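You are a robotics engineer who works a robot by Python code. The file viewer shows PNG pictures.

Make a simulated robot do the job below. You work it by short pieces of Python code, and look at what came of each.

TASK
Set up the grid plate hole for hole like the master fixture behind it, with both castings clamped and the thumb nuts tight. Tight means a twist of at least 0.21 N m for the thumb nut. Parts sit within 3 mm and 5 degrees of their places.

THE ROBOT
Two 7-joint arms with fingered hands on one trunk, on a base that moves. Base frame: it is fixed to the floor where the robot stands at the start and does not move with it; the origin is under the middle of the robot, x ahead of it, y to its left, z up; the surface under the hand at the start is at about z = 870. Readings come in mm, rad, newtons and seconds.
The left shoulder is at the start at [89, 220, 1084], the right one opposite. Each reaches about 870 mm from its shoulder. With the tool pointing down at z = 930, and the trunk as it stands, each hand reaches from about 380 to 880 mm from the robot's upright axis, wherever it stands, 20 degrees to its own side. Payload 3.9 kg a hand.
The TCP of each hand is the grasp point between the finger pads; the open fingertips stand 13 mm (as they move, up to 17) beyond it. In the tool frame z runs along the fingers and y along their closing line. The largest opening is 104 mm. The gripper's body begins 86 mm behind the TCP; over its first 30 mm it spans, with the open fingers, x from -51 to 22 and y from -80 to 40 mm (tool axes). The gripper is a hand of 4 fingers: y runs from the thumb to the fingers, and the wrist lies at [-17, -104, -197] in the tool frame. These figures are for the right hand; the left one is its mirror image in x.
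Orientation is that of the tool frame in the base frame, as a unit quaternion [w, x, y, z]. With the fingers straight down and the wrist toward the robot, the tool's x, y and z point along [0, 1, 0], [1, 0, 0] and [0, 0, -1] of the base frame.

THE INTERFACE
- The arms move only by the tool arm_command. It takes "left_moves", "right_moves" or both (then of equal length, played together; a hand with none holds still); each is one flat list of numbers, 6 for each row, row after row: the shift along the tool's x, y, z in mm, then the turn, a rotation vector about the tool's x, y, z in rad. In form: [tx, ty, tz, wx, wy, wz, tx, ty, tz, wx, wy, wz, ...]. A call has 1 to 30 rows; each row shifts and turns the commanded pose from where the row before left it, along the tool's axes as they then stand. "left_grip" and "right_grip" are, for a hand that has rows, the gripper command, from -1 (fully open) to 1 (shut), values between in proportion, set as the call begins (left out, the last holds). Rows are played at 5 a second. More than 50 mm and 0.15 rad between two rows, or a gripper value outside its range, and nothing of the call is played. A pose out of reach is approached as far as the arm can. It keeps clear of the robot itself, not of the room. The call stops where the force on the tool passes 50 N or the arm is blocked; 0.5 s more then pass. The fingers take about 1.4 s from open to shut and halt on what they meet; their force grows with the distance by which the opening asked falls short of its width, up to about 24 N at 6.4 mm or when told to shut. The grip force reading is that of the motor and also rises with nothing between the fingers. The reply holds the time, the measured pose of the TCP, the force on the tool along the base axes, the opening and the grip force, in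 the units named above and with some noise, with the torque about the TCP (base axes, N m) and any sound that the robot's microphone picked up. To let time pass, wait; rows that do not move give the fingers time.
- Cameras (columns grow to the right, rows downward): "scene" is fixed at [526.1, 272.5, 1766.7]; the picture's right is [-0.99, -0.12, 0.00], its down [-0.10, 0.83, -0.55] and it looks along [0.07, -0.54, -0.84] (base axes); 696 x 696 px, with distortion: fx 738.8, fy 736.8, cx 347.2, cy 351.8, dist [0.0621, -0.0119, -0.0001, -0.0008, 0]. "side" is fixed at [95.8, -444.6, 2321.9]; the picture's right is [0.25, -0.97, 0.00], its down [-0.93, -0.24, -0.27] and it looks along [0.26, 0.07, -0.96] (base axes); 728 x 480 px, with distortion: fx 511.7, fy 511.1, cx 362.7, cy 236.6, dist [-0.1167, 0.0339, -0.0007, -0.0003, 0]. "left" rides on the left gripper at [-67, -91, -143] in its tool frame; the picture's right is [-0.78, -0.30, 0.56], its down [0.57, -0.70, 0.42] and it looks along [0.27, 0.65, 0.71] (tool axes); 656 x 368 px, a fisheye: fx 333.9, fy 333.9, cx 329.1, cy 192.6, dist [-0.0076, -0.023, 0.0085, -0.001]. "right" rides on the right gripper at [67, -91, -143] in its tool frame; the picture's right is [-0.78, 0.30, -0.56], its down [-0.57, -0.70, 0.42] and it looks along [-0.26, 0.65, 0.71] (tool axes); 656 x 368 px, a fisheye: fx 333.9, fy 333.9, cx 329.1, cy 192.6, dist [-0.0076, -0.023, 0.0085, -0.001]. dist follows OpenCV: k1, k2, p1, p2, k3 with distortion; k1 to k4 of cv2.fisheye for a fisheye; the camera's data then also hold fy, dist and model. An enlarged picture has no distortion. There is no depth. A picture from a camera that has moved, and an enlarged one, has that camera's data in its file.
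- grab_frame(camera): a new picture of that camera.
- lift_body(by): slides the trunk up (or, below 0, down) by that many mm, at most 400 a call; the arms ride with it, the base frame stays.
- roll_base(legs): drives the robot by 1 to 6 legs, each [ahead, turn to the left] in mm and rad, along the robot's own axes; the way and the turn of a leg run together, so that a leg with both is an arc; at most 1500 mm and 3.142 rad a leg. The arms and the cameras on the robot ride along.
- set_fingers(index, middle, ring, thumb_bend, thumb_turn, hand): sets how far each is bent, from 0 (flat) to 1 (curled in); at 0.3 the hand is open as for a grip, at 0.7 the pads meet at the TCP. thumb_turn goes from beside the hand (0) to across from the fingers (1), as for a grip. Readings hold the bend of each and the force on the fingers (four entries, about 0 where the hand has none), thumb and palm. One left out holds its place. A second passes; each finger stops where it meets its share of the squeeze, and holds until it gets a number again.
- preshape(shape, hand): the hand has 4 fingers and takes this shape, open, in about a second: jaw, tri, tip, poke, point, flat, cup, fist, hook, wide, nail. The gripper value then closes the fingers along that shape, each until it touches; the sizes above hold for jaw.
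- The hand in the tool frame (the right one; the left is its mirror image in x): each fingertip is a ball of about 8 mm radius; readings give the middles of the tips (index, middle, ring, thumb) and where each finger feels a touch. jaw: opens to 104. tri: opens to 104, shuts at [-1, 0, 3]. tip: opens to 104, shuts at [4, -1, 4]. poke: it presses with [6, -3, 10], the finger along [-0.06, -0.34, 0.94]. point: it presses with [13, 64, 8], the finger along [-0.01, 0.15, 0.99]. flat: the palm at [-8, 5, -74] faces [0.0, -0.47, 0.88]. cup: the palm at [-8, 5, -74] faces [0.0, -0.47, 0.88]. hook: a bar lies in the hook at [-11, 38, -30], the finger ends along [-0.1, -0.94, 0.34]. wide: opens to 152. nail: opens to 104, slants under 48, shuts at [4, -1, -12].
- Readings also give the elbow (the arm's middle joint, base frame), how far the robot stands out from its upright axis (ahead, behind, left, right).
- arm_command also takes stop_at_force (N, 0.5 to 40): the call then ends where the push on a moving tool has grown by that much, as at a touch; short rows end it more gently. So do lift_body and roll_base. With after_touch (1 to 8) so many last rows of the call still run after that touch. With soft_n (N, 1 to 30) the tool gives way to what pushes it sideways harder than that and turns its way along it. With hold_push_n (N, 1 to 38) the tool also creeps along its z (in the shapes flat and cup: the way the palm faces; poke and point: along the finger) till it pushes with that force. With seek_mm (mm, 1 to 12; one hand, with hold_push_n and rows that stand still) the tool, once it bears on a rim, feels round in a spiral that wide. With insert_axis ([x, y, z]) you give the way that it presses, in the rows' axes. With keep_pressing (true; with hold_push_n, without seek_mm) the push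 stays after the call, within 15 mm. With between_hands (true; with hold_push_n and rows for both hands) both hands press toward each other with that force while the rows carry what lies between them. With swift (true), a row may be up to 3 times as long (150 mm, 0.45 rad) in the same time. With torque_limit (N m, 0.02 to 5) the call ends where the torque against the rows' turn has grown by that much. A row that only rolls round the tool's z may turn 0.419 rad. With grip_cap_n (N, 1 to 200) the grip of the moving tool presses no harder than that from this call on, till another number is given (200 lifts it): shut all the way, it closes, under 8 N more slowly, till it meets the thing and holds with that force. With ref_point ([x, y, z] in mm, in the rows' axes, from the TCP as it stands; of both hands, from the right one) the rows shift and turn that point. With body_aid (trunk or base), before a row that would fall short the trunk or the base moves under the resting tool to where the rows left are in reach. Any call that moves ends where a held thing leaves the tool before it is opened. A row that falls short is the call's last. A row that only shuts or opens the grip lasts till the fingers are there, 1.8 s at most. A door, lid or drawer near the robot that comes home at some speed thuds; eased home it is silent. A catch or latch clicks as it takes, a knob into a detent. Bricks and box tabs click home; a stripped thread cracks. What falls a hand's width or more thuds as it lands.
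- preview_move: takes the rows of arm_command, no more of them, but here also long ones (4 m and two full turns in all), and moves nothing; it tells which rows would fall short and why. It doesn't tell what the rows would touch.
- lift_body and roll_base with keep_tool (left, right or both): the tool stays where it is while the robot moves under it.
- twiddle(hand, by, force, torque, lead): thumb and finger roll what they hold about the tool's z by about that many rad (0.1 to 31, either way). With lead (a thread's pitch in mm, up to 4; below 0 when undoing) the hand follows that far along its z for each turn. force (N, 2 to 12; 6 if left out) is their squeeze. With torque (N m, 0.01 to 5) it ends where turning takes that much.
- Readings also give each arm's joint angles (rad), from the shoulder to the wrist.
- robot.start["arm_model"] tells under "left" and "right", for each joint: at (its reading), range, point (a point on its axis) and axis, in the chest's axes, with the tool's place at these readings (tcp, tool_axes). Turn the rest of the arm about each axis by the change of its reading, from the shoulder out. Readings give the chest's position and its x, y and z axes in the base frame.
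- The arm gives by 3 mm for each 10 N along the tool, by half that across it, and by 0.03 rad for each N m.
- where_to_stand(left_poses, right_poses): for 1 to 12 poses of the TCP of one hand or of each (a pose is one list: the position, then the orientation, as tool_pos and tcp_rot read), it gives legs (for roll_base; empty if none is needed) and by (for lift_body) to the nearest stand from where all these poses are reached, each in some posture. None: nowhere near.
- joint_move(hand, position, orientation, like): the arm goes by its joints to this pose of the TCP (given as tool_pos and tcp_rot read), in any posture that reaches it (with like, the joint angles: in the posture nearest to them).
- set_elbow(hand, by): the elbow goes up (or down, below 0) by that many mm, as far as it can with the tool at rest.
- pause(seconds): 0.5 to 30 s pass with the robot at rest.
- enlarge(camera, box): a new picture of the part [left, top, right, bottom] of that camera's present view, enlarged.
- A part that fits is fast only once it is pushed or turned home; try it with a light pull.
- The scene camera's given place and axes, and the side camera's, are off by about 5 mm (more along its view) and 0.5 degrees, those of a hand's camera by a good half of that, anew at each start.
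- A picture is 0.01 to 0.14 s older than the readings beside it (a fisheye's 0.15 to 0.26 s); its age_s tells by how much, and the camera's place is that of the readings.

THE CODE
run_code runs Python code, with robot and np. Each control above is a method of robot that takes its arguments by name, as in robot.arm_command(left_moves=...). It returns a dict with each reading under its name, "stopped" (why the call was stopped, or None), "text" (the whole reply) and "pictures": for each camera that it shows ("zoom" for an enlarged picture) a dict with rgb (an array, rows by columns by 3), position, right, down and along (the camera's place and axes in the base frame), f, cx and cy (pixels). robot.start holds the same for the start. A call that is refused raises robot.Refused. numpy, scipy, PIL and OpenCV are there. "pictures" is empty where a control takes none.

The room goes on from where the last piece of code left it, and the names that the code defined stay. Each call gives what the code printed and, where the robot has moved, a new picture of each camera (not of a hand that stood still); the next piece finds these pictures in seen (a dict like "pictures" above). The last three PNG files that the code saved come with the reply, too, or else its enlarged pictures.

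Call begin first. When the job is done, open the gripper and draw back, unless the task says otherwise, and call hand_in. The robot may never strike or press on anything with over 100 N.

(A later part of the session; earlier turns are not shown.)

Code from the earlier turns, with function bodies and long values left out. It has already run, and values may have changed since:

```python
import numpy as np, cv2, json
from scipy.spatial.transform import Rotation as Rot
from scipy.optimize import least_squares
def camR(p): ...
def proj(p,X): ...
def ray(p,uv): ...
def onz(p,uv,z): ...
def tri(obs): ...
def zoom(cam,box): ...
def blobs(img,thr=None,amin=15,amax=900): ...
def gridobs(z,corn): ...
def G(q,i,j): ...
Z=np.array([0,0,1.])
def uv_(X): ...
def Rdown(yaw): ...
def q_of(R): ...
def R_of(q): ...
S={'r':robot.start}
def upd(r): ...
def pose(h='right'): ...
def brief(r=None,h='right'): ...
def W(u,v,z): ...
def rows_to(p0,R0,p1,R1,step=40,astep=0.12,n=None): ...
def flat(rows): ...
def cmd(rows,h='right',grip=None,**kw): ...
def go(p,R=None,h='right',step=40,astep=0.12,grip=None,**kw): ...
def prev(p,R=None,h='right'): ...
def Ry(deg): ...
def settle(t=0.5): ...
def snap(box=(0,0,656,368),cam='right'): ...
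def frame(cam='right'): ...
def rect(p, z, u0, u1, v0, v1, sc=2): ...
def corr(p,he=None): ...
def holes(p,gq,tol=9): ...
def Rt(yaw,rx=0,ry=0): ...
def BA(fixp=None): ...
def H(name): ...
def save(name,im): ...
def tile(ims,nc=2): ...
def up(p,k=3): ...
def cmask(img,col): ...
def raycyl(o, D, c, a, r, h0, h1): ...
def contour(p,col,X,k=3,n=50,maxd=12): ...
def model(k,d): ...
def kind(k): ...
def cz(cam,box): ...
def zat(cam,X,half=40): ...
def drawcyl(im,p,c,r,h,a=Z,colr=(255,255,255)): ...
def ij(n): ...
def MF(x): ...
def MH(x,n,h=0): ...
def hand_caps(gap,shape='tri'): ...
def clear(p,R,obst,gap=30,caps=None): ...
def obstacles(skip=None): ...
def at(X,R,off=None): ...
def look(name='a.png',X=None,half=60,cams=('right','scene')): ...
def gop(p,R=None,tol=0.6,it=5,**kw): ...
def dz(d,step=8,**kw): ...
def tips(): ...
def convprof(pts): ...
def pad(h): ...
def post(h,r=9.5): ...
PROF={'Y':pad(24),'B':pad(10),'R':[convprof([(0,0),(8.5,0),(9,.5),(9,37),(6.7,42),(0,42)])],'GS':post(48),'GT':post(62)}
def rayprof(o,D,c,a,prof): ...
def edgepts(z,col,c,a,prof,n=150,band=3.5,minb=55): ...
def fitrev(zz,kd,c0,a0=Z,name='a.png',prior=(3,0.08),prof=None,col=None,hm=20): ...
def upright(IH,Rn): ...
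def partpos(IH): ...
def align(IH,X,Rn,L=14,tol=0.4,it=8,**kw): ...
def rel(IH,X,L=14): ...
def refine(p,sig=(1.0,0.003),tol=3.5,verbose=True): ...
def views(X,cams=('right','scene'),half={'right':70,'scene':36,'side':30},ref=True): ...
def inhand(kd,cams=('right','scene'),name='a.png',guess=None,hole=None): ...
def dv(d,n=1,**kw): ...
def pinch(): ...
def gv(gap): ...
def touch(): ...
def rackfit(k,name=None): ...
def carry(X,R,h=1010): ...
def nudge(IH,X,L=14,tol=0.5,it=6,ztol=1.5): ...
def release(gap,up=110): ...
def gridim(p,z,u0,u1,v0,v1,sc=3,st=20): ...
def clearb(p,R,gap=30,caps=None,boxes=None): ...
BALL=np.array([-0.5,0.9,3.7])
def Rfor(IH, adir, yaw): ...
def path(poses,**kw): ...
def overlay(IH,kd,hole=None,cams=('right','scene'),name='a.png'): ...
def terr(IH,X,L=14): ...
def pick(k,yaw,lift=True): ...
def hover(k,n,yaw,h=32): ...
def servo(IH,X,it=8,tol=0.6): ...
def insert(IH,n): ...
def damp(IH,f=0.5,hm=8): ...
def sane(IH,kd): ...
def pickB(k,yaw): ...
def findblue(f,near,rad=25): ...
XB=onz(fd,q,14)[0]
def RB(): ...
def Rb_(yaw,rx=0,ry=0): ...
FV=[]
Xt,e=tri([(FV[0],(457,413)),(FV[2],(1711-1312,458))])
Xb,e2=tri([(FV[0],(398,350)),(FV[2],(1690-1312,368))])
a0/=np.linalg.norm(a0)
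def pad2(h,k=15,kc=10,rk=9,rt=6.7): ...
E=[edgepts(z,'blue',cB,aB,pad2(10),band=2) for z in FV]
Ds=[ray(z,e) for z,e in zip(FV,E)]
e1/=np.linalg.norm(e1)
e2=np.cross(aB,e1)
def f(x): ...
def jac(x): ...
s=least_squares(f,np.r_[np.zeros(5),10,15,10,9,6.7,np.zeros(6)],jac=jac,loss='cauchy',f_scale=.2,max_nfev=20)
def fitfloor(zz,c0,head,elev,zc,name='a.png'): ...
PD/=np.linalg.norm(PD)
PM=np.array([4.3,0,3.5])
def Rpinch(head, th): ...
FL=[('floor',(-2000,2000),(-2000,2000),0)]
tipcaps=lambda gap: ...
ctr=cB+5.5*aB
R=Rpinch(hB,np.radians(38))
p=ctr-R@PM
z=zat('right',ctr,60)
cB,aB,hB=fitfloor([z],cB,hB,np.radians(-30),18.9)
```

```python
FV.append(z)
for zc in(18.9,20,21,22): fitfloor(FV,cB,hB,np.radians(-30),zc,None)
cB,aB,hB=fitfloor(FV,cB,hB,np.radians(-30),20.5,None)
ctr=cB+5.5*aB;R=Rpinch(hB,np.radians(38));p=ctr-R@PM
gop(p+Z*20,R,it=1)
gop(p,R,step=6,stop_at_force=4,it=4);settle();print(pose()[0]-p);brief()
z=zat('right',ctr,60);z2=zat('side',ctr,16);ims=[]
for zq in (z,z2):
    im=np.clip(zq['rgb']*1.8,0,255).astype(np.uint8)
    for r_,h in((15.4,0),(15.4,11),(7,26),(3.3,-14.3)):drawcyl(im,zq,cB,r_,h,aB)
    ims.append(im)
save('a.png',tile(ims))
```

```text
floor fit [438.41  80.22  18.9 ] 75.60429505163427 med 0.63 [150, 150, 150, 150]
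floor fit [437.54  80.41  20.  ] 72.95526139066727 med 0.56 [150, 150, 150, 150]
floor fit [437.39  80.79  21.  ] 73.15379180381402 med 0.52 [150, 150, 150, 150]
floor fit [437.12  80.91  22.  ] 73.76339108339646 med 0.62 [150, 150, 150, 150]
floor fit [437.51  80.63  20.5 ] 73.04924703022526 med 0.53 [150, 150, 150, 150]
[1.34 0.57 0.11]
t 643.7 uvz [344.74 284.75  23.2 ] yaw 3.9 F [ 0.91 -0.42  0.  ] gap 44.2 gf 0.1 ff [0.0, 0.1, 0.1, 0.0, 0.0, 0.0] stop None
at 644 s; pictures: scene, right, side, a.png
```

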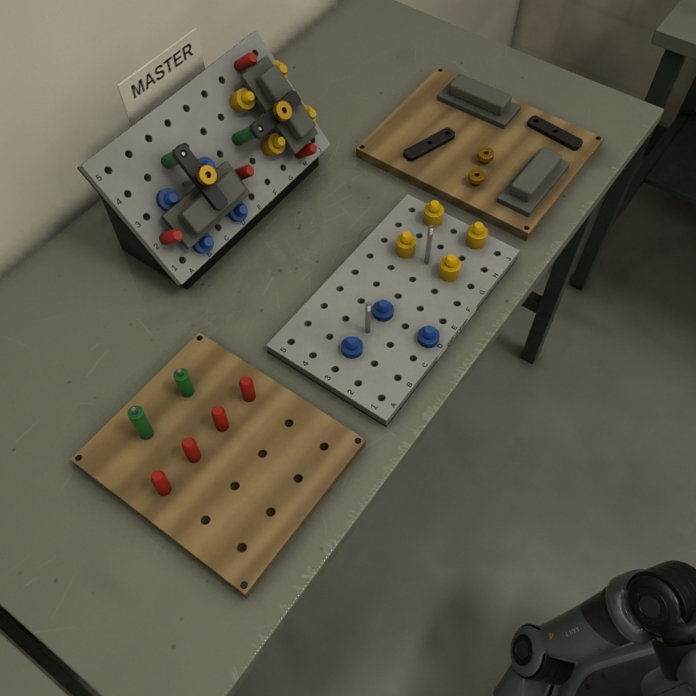

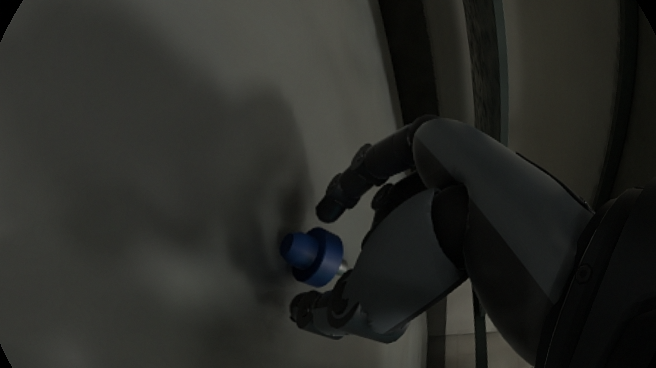

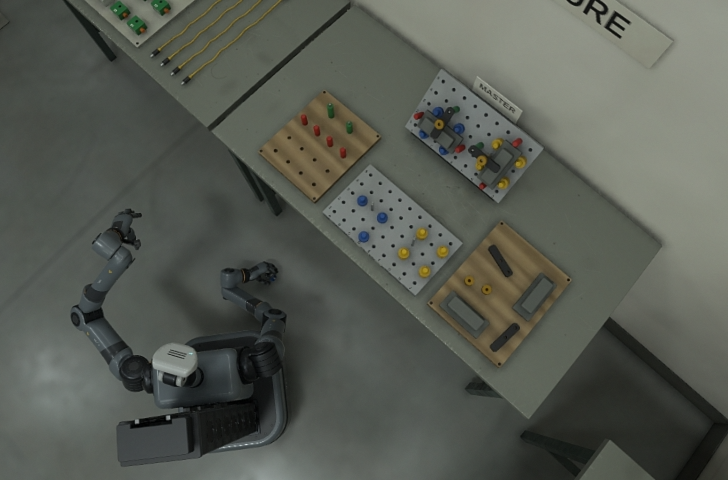

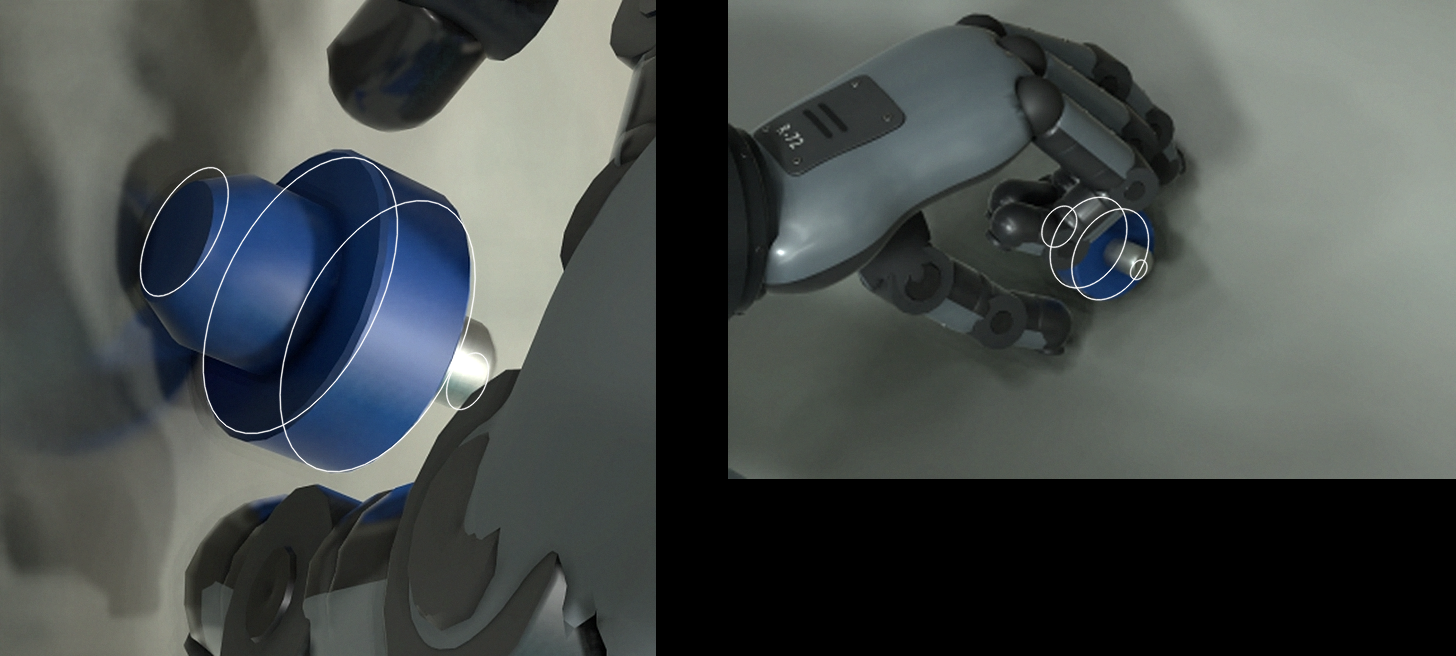

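```python
r=cmd([[0]*6],grip=gv(20),grip_cap_n=12);settle();brief();tips();touch()
p,R=pose();g=(R.T@(cB-p),R.T@aB)
r=dz(6,3,stop_at_force=8);settle();brief();tips();touch()
def inhand1(kd,guess,name='a.png',cams=('right',),prior=(2,0.15)):
    p,R=pose();c0=p+R@guess[0];a0=R@guess[1];zz=views(c0+8*a0,cams,{'right':60,'scene':36,'side':16},ref=False)
    for z in zz:z['rgb']=np.clip(z['rgb']*1.5,0,255).astype(np.uint8)
    c,a=fitrev(zz,kd,c0,a0,name,prior=prior,hm=6);o=(R.T@(c-p),R.T@a);print('in hand',o[0],o[1]*57.3,'rim ctr',o[0]+5.5*o[1],'world axis',a);return o
IH=inhand1('B',g)
```

```text
t 645.3 uvz [344.75 284.53  22.8 ] yaw 3.9 F [-0.11 -0.63 -0.6 ] gap 28.0 gf 12.5 ff [10.0, 0.1, 0.0, 0.1, 10.0, 0.0] stop None
[[8.9, 19.7, 4.1], [-11.3, -2.9, -54.6], [-29.4, -6.1, -63.5], [0.2, -20.8, 2.7]]
['right_touch: [[7.2, 14.9, 3.1], -, -, [1.1, -16.5, 2.7]]']
t 646.6 uvz [345.02 283.19  29.7 ] yaw 3.9 F [-0.51  0.52 -0.5 ] gap 28.0 gf 11.2 ff [9.9, 0.0, 0.0, 0.0, 10.1, 0.1] stop None
[[8.9, 19.7, 4.1], [-10.8, -1.9, -56.6], [-30.3, -4.5, -63.6], [0.2, -20.8, 2.7]]
['right_touch: [[6.1, 14.4, 2.6], -, -, [0.9, -15.6, 3.1]]']
fit n [150] med 0.15 tilt [-17.12  46.99]
in hand [-1.    2.43  7.57] [ 53.78 -17.77  -8.68] rim ctr [4.16 0.73 6.74] world axis [ 0.13  0.86 -0.49]
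at 647 s; pictures: scene, right, side, a.png
```

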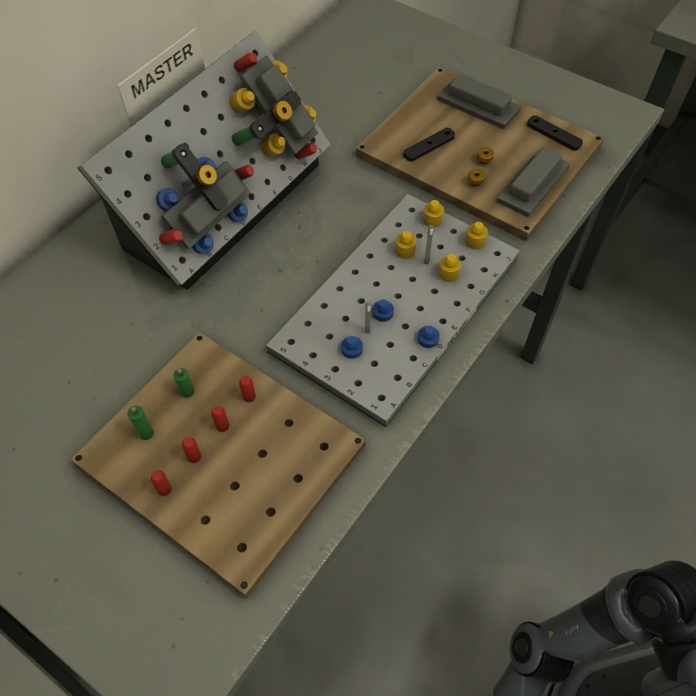

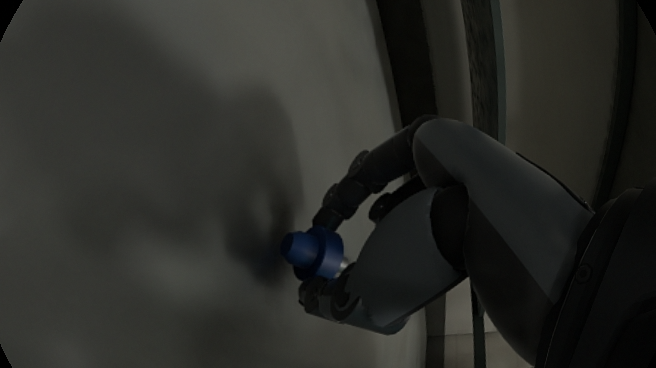

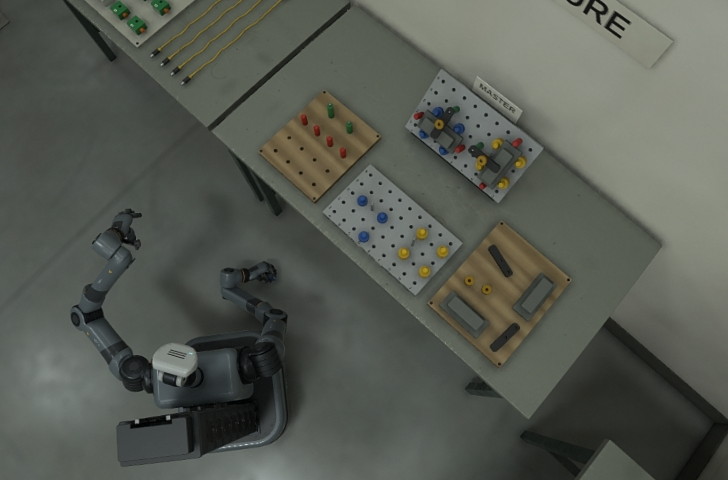

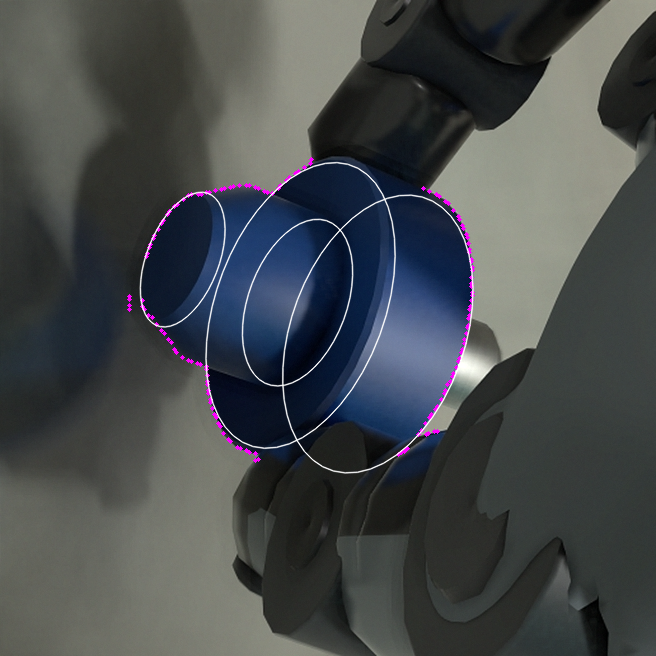

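```python
def Rfor2(IH,adir,head):
    a=IH[1];y=PD-a*(PD@a);y/=np.linalg.norm(y);A=np.stack([a,y,np.cross(a,y)],1)
    yw=np.array([np.sin(head),-np.cos(head),0]);B=np.stack([adir,yw,np.cross(adir,yw)],1);return B@A.T
def adir(head,el): return np.array([np.cos(head)*np.cos(el),np.sin(head)*np.cos(el),np.sin(el)])
h2=np.radians(98);c2=np.array([425,60,13.0]);a2=adir(h2,np.radians(40.3))
R2=Rfor2(IH,a2,h2);p2=c2-R2@IH[0];print(R2[:,2],clearb(p2,R2,caps=tipcaps(36),boxes=FL))
R3=Rb_(8,0,-42);p3=c2+5.5*a2-R3@BALL;print('regrasp',R3.T@a2,clearb(p3,R3,42,boxes=FL),prev(p3,R3).split('\n')[0])
p,R=pose();ps=[(p+Z*12,R),(p2+Z*20,R2)]
print(prev(p2,R2).split('\n')[0])
path(ps,stop_at_force=8);settle();brief();print(S['r']['right_joint angles'],S['r']['right_elbow'])
IH=inhand1('B',IH);c,a=partpos(IH);print(c,np.degrees(np.arcsin(a[2])))
```

```text
[-0.07  0.52 -0.85] {'floor': (8.5, 3)}
regrasp [ 0.13  0.   -0.99] {'floor': (0.6, 3)} every row is in reach
every row is in reach
t 650.3 uvz [342.71 254.02  39.6 ] yaw 20.5 F [-0.27  0.08 -1.1 ] gap 28.3 gf 11.9 ff [10.6, 0.1, 0.0, 0.1, 10.5, 0.0] stop None
[-0.077, 0.878, -0.838, 1.772, -0.129, -0.597, 1.991] [149.0, -296.3, 369.1]
fit n [150] med 0.16 tilt [-25.25  35.93]
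in hand [-0.27  5.37  6.98] [ 54.04 -16.96  -8.67] rim ctr [4.92 3.74 6.15] world axis [-0.09  0.76  0.64]
[427.19  61.52  32.62] 39.96154491240258
at 650 s; pictures: scene, right, side, a.png
```

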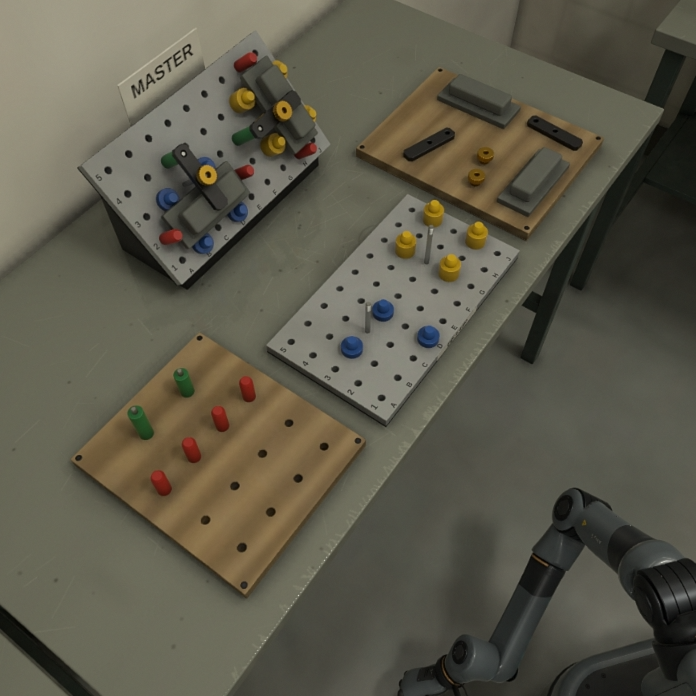

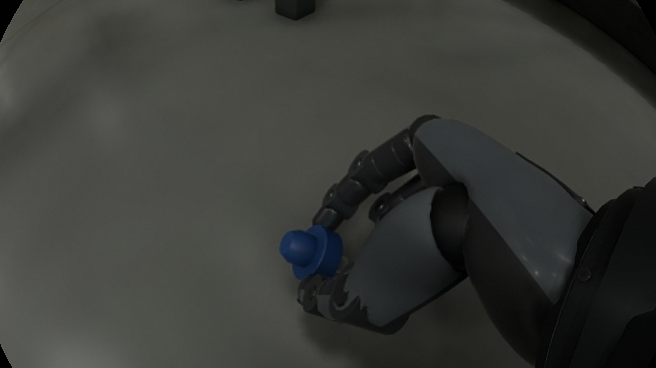

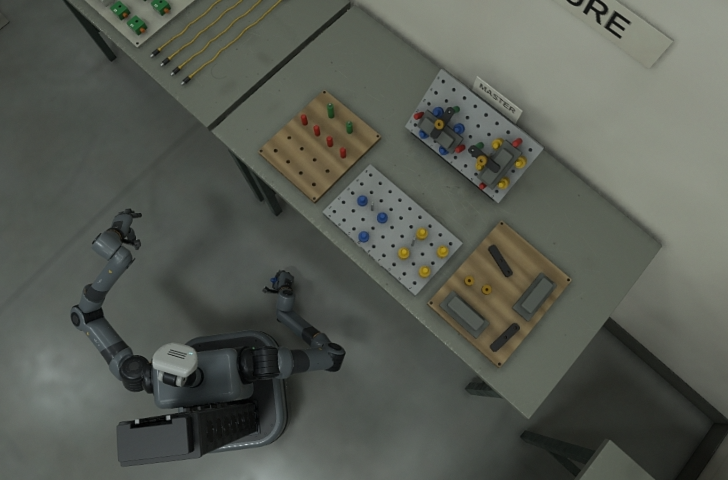

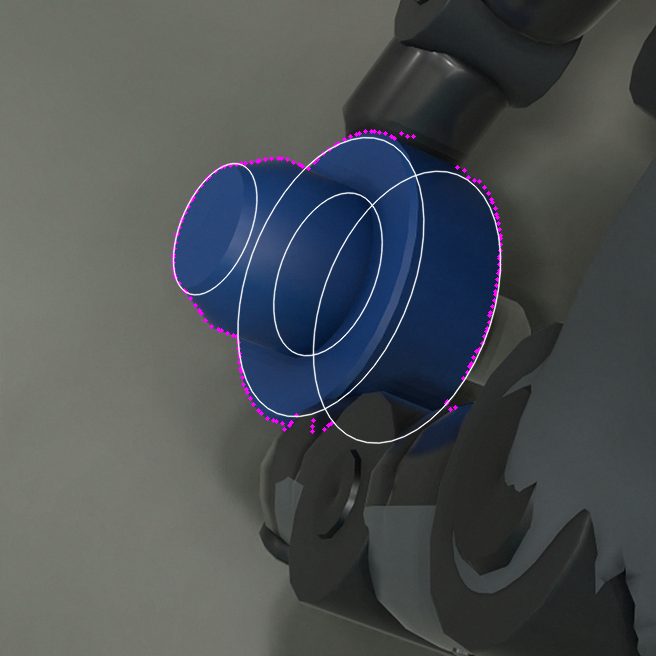

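```python
r=dz(-26,2.5,stop_at_force=3);brief();c,a=partpos(IH);print(c)
cmd([[0]*6],grip=gv(29));settle(1);cmd([[0]*6],grip=gv(36));settle(1.5);cmd([[0]*6],grip=gv(46));settle(1.5)
z=zat('right',c+8*a,60);zc=c[2]
c2,a2,h2=fitfloor([z],c,np.arctan2(a[1],a[0]),np.radians(40.3),12.8)
dz(50,10);FV=[z]
```

```text
t 653.1 uvz [344.7  254.54  17.1 ] yaw 20.7 F [-0.89 -1.28  1.  ] gap 28.3 gf 12.1 ff [10.6, 0.0, 0.0, 0.0, 10.9, 0.0] stop stopped in row 11 (right hand): the force on the tool changed by as much as was asked; the commanded pose now lies on the row's line, as far along as the tool got
[429.2   61.04  10.13]
floor fit [422.99  58.49  12.8 ] 97.67777037813771 med 0.22 [150]
at 661 s; pictures: scene, right, side, a.png
```

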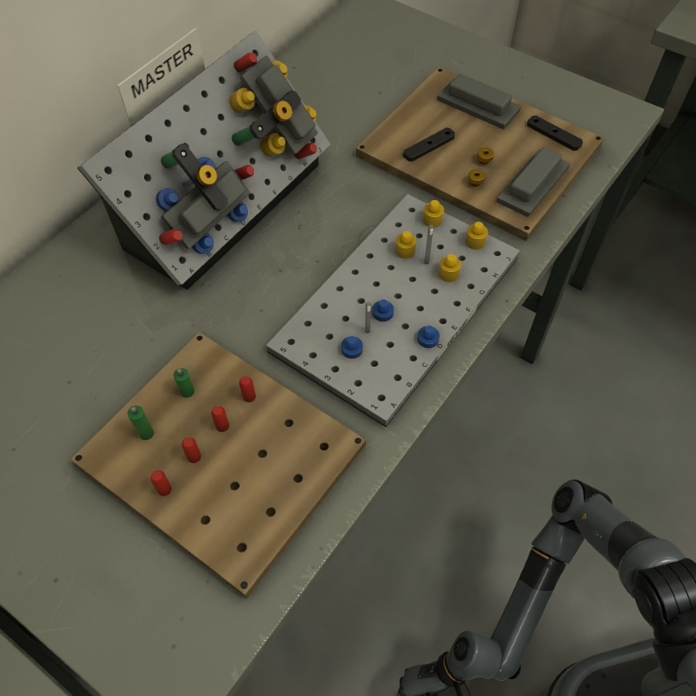

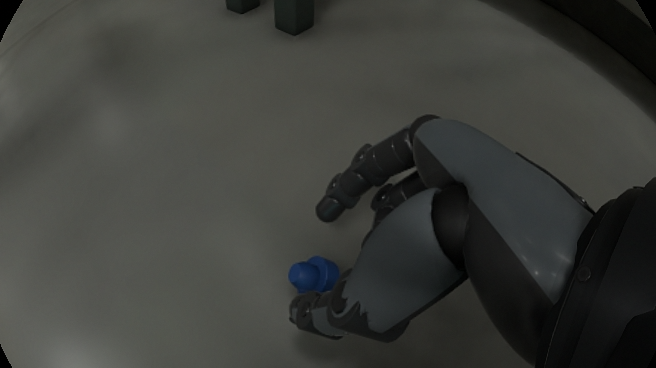

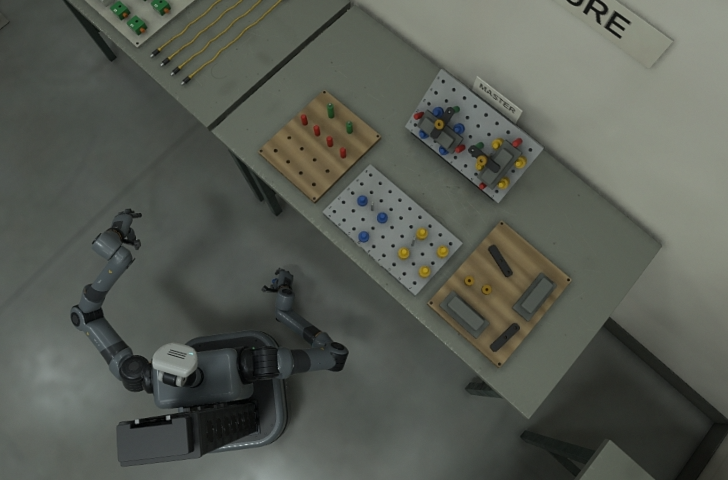

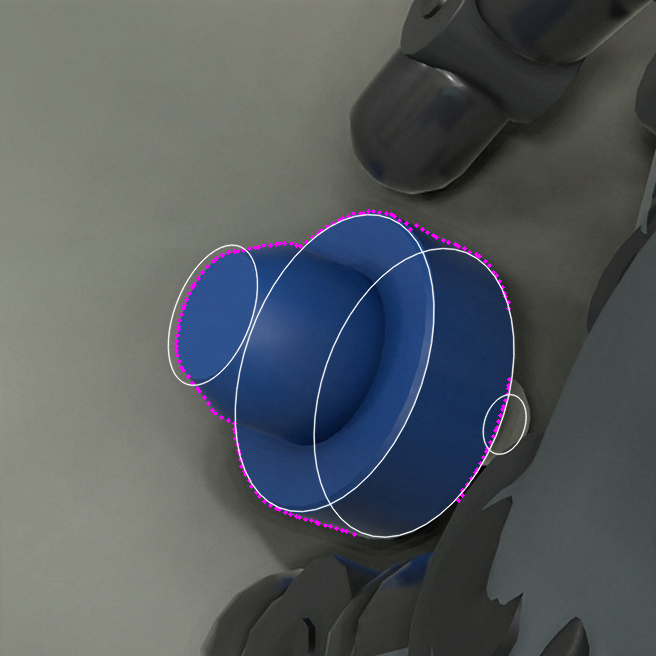

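```python
upd(robot.preshape(shape='tri',hand='right'));cmd([[0]*6],grip=gv(46))
go(c2+Z*55,Rb_(8,0,0));settle(1);FV.append(zat('right',c2+8*a2,60))
R3=Rb_(np.degrees(h2)-90,0,-42);p3=c2+6*a2-R3@BALL
gop(p3+Z*30,R3,it=1);settle(1);FV.append(zat('right',c2+8*a2,60));print(S['r']['right_joint angles'])
for z in FV: fitfloor([z],c2,h2,np.radians(40.3),12.8,None)
for zc in(11.8,13,14.5): fitfloor(FV,c2,h2,np.radians(40.3),zc,None)
c2,a2,h2=fitfloor(FV[1:],c2,h2,np.radians(40.3),13)
```

```text
[0.48, 0.525, -1.37, 1.489, -0.093, -1.731, 1.335]
floor fit [423.01  58.5   12.8 ] 97.99717513162405 med 0.22 [150]
floor fit [425.38  58.24  12.8 ] 100.55030579902271 med 0.11 [150]
floor fit [425.06  58.39  12.8 ] 101.31722921977509 med 0.13 [150]
floor fit [425.6   57.82  11.8 ] 99.60457306965985 med 0.40 [150, 150, 150]
floor fit [425.1   58.39  13.  ] 101.52920658256889 med 0.22 [150, 150, 150]
floor fit [424.45  58.78  14.5 ] 102.05428031574435 med 0.52 [150, 150, 150]
floor fit [425.16  58.31  13.  ] 100.72966564674454 med 0.14 [150, 150]
at 670 s; pictures: scene, right, side, a.png
```

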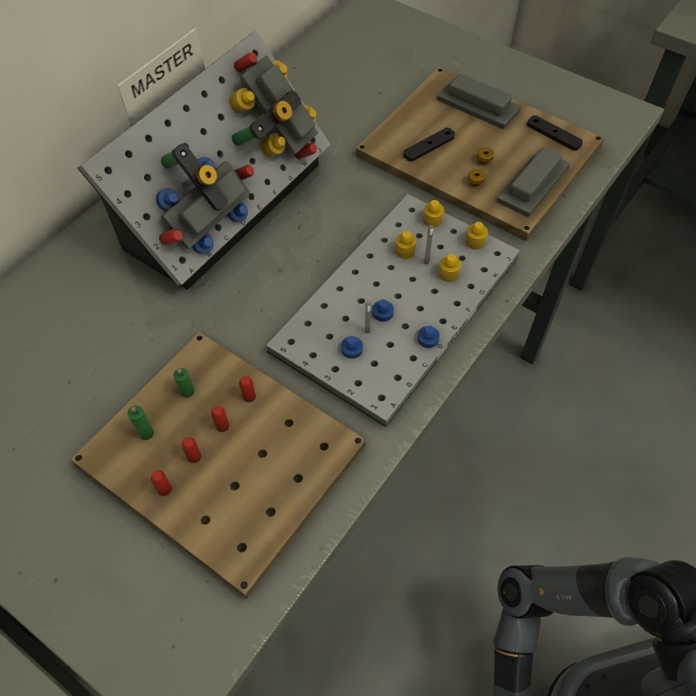

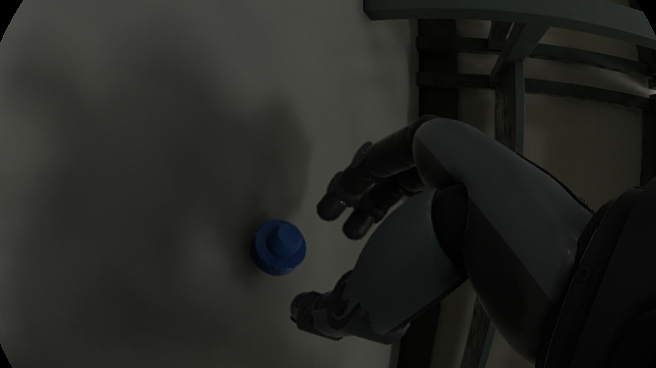

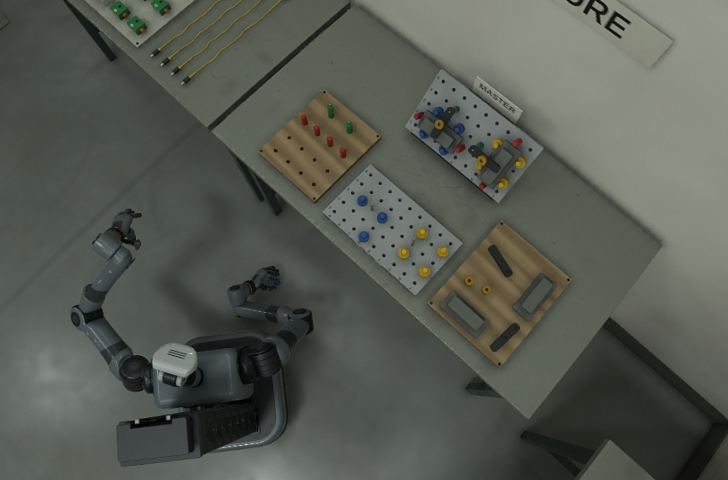

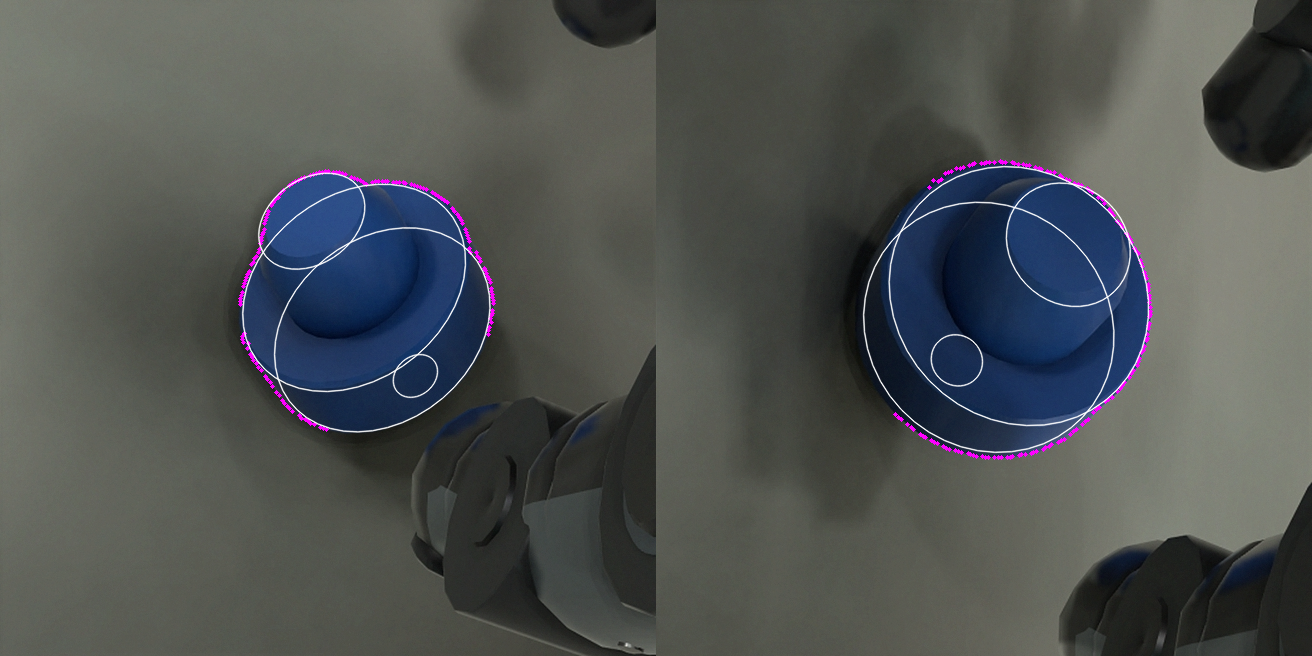

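```python
R3=Rb_(np.degrees(h2)-90,0,-45);p3=c2+6.2*a2-R3@BALL+Z*0.8
gop(p3+Z*14,R3,it=2)
gop(p3,R3,step=3,stop_at_force=3,it=3);brief();print(R3.T@(pose()[0]-p3));touch()
p,R=pose();g=(R.T@(c2-p),R.T@a2);print(g[0],g[1]*57.3)
r=cmd([[0]*6],grip=gv(17),grip_cap_n=18);settle();brief();tips();touch()
r=dz(8,3,stop_at_force=8);settle();brief();tips();touch()
IH=inhand1('B',g,cams=('right',),prior=(1.5,.1))
for i in range(4):
    dv((3*(-1)**i,0,1.2*(-1)**i));settle(2)
brief();tips();touch();IH=inhand1('B',IH,name='b.png',prior=(1.5,.1))
```

```text
t 676.5 uvz [340.43 260.07  19.9 ] yaw 39.4 F [0.67 0.02 0.4 ] gap 46.0 gf 0.1 ff [0.2, 0.0, 0.1, 0.1, 0.0, 0.0] stop None
[-0.24  0.47  0.48]
[]
[-0.21  0.42  9.96] [  4.69   0.06 -57.11]
t 678.3 uvz [340.43 260.07  19.7 ] yaw 39.4 F [-0.42  0.34 -0.3 ] gap 26.6 gf 12.6 ff [6.5, 4.2, 0.1, 0.1, 10.2, 0.0] stop None
[[8.1, 21.0, 4.1], [-11.4, 19.1, 2.5], [-29.7, -4.9, -63.0], [0.0, -19.4, 1.7]]
['right_touch: [[7.3, 16.4, 3.0], [-7.3, 15.4, 3.3], -, [-0.4, -14.2, 2.5]]']
t 679.9 uvz [340.45 260.88  26.8 ] yaw 39.3 F [ 0.25  0.59 -0.6 ] gap 26.2 gf 17.7 ff [8.8, 5.6, 0.1, 0.0, 13.8, 0.0] stop None
[[8.1, 21.0, 4.1], [-11.4, 19.1, 2.5], [-30.2, -4.9, -64.2], [0.0, -19.4, 1.7]]
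['right_touch: [[7.1, 17.0, 3.4], [-8.3, 15.5, 3.6], -, [-0.3, -14.0, 3.1]]']
fit n [150] med 0.05 tilt [-28.07  35.86]
in hand [-1.21  1.69  9.38] [  7.66   1.08 -56.77] rim ctr [-0.47  1.79  3.93] world axis [-0.13  0.78  0.61]
t 690.2 uvz [339.74 259.47  26.3 ] yaw 39.3 F [ 0.15 -0.49 -1.6 ] gap 25.6 gf 18.0 ff [9.2, 5.7, 0.0, 0.1, 14.2, 0.1] stop None
[[8.1, 21.0, 4.1], [-11.4, 19.1, 2.5], [-30.2, -4.9, -64.2], [0.6, -19.7, 2.0]]
['right_touch: [[6.8, 16.8, 3.4], [-7.0, 15.4, 3.3], -, [0.7, -13.9, 3.6]]']
fit n [150] med 0.06 tilt [-27.9   35.65]
in hand [-0.81  2.65  9.11] [  7.22   1.07 -56.83] rim ctr [-0.12  2.75  3.65] world axis [-0.13  0.78  0.61]
at 690 s; pictures: scene, right, side, a.png, b.png
```

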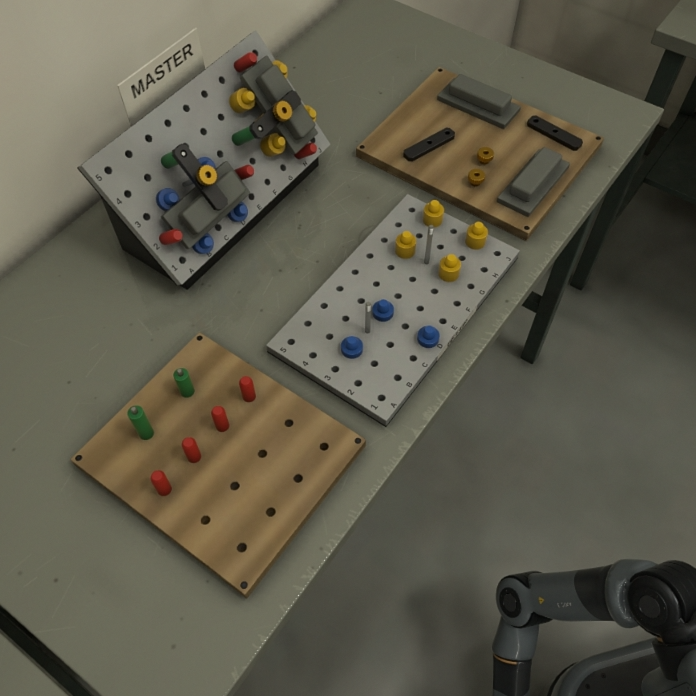

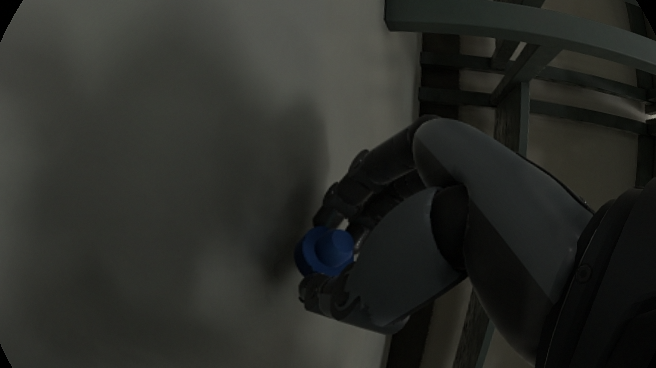

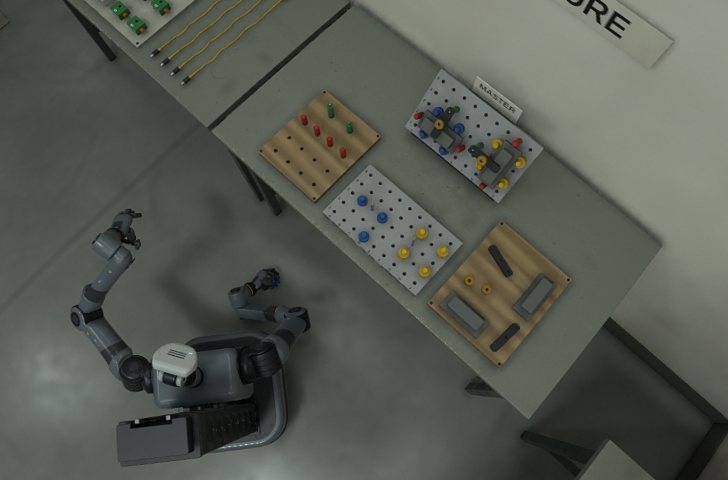

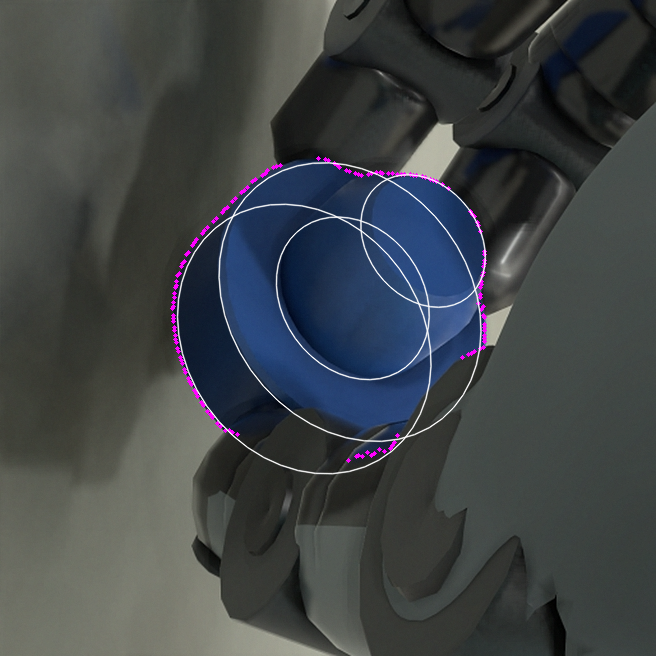

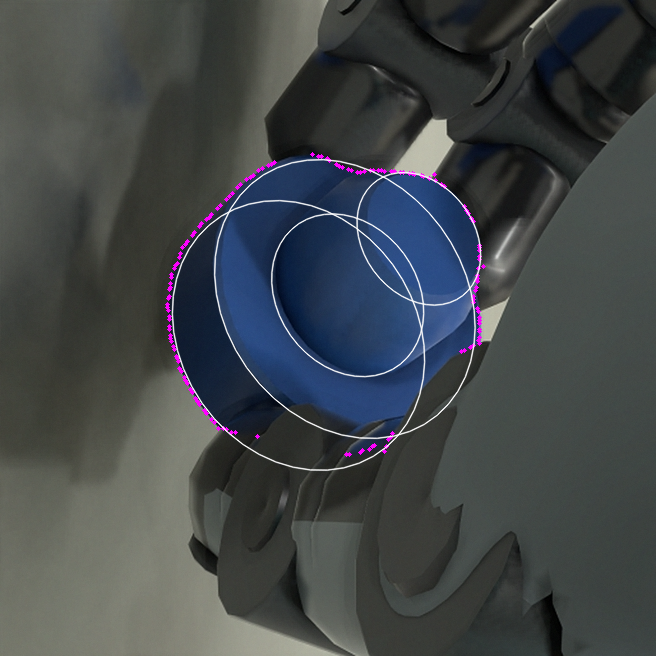

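```python
def held(lo=22.5):
    r=S['r'];ok=r['right_finger_gap']>lo and r['right_grip_force']>8 and not r['stopped']
    if not ok:print('NOT OK');brief()
    return ok
p,R=pose();go(p+Z*60,step=20)
Ru=Rb_(35);pt=np.array([440,30,520.]);print(uv_(pt),prev(pt,Ru).split('\n')[0])
go(np.array([440,40,200.]),Ru,step=25,astep=0.08);go(pt,Ru,step=30);brief();print('elbow',uv_(S['r']['right_elbow']),S['r']['right_joint angles'])
if held() and uv_(S['r']['right_elbow'])[0]<410:
    r=upd(robot.lift_body(by=260));brief()
    if held(): r=upd(robot.lift_body(by=250));brief();print(r['chest position'])
```

```text
[371.91 237.03 520.  ] every row is in reach
t 697.0 uvz [371.17 236.51 519.2 ] yaw 63.6 F [-0.04  1.12 -1.5 ] gap 25.3 gf 18.4 ff [9.9, 5.8, 0.1, 0.1, 14.3, 0.0] stop None
elbow [ 378.88 -115.93  474.8 ] [0.435, 1.087, 0.124, 2.464, 1.222, -1.801, 0.703]
t 700.6 uvz [370.26 236.93 776.  ] yaw 63.6 F [-0.3 -0.5 -0.7] gap 25.3 gf 18.0 ff [10.3, 5.8, 0.0, 0.0, 14.4, 0.0] stop None
t 704.1 uvz [ 372.08  235.88 1027.2 ] yaw 63.6 F [ 0.42 -0.34 -0.7 ] gap 25.3 gf 18.1 ff [10.3, 5.9, 0.0, 0.0, 14.4, 0.1] stop None
[-78.8, 77.0, 1080.2]
at 704 s; pictures: scene, right, left, side
```

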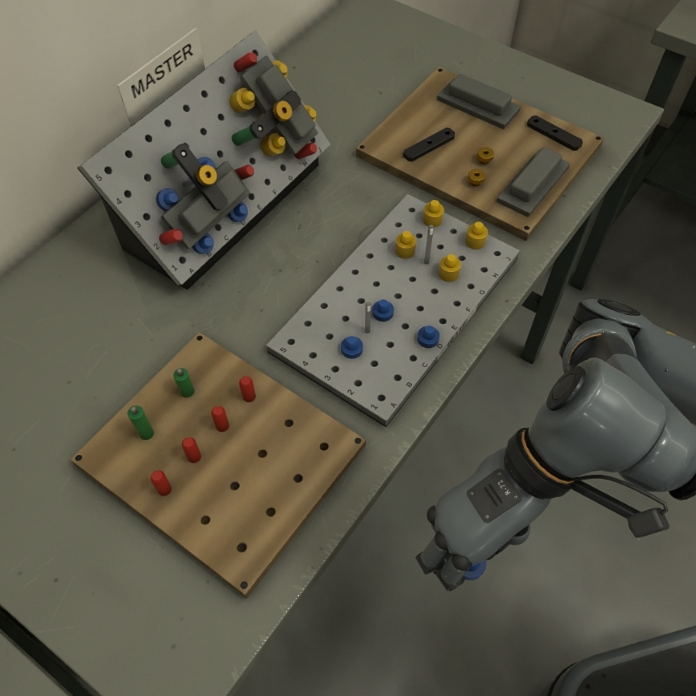

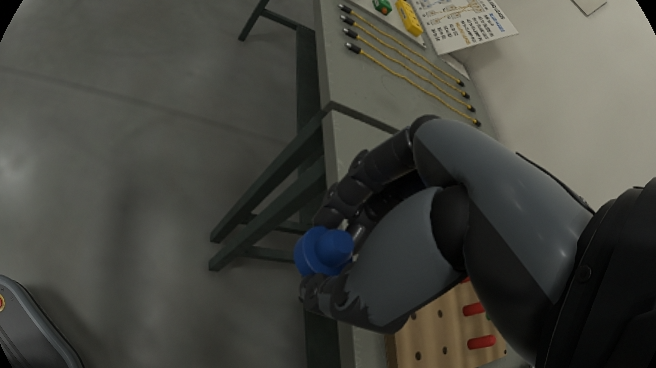

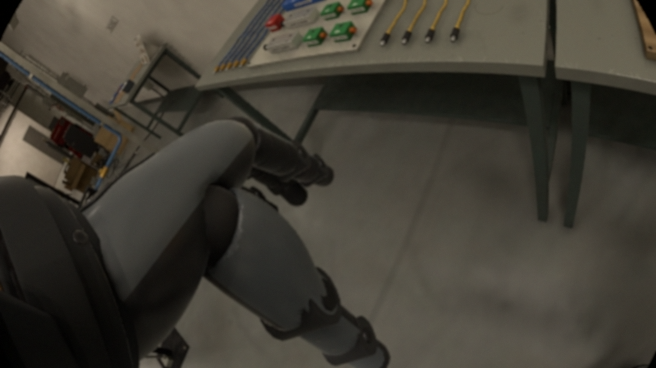

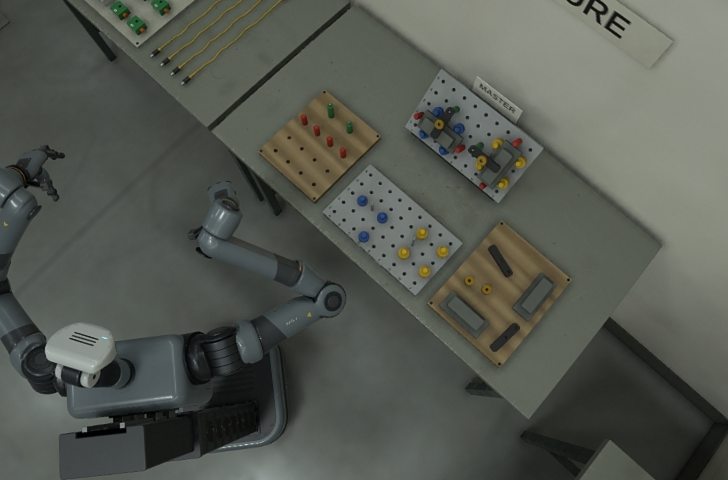

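```python
r=upd(robot.set_elbow(hand='right',by=100));print(r['right_elbow'],r['right_joint angles'])
if held():
    r=upd(robot.roll_base(legs=[[0,-0.395],[195,0]]));print(r['robot x, y, heading']);brief()
if held():
    R=upright(IH,Ry(55));print(prev(H('B1')-R@IH[0],R).split('\n')[0],clear(H('B1')-R@IH[0]+3*Z,R,obstacles(),38))
    go(H('B1')-R@IH[0]+Z*120,R,step=25);go(H('B1')-R@IH[0]+Z*32,R,step=20,stop_at_force=6);settle();brief();print(S['r']['right_joint angles'])
    IH=inhand('B',hole=H('B1'),guess=IH);rel(IH,H('B1'))
```

```text
[236.6, -341.3, 1086.4] [0.288, 1.506, 0.18, 2.464, 1.438, -1.431, 0.778]
[115.0, 74.7, -0.003]
t 708.7 uvz [ 583.39  126.85 1029.7 ] yaw 41.0 F [ 0.19 -0.35 -0.2 ] gap 24.4 gf 18.4 ff [9.0, 6.5, 0.0, 0.0, 13.5, 0.0] stop None
every row is in reach (22.1, 'B1')
t 714.7 uvz [595.09  17.5  908.1 ] yaw 55.1 F [-0.22 -0.01 -0.1 ] gap 24.4 gf 18.2 ff [9.1, 6.5, 0.0, 0.0, 13.8, 0.1] stop None
[-0.265, 0.963, 0.536, 2.391, 1.417, -1.468, 0.028]
few holes 4
fit n [127, 146] med 0.07 tilt [0.03 1.15]
in hand [0.26 2.41 9.2 ] [  7.55   1.93 -56.77]
base [-0.32 -0.93 29.24] tip [-0.33 -1.21 15.24] tilt [0.03 1.15]
at 715 s; pictures: scene, right, left, side, a.png
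```

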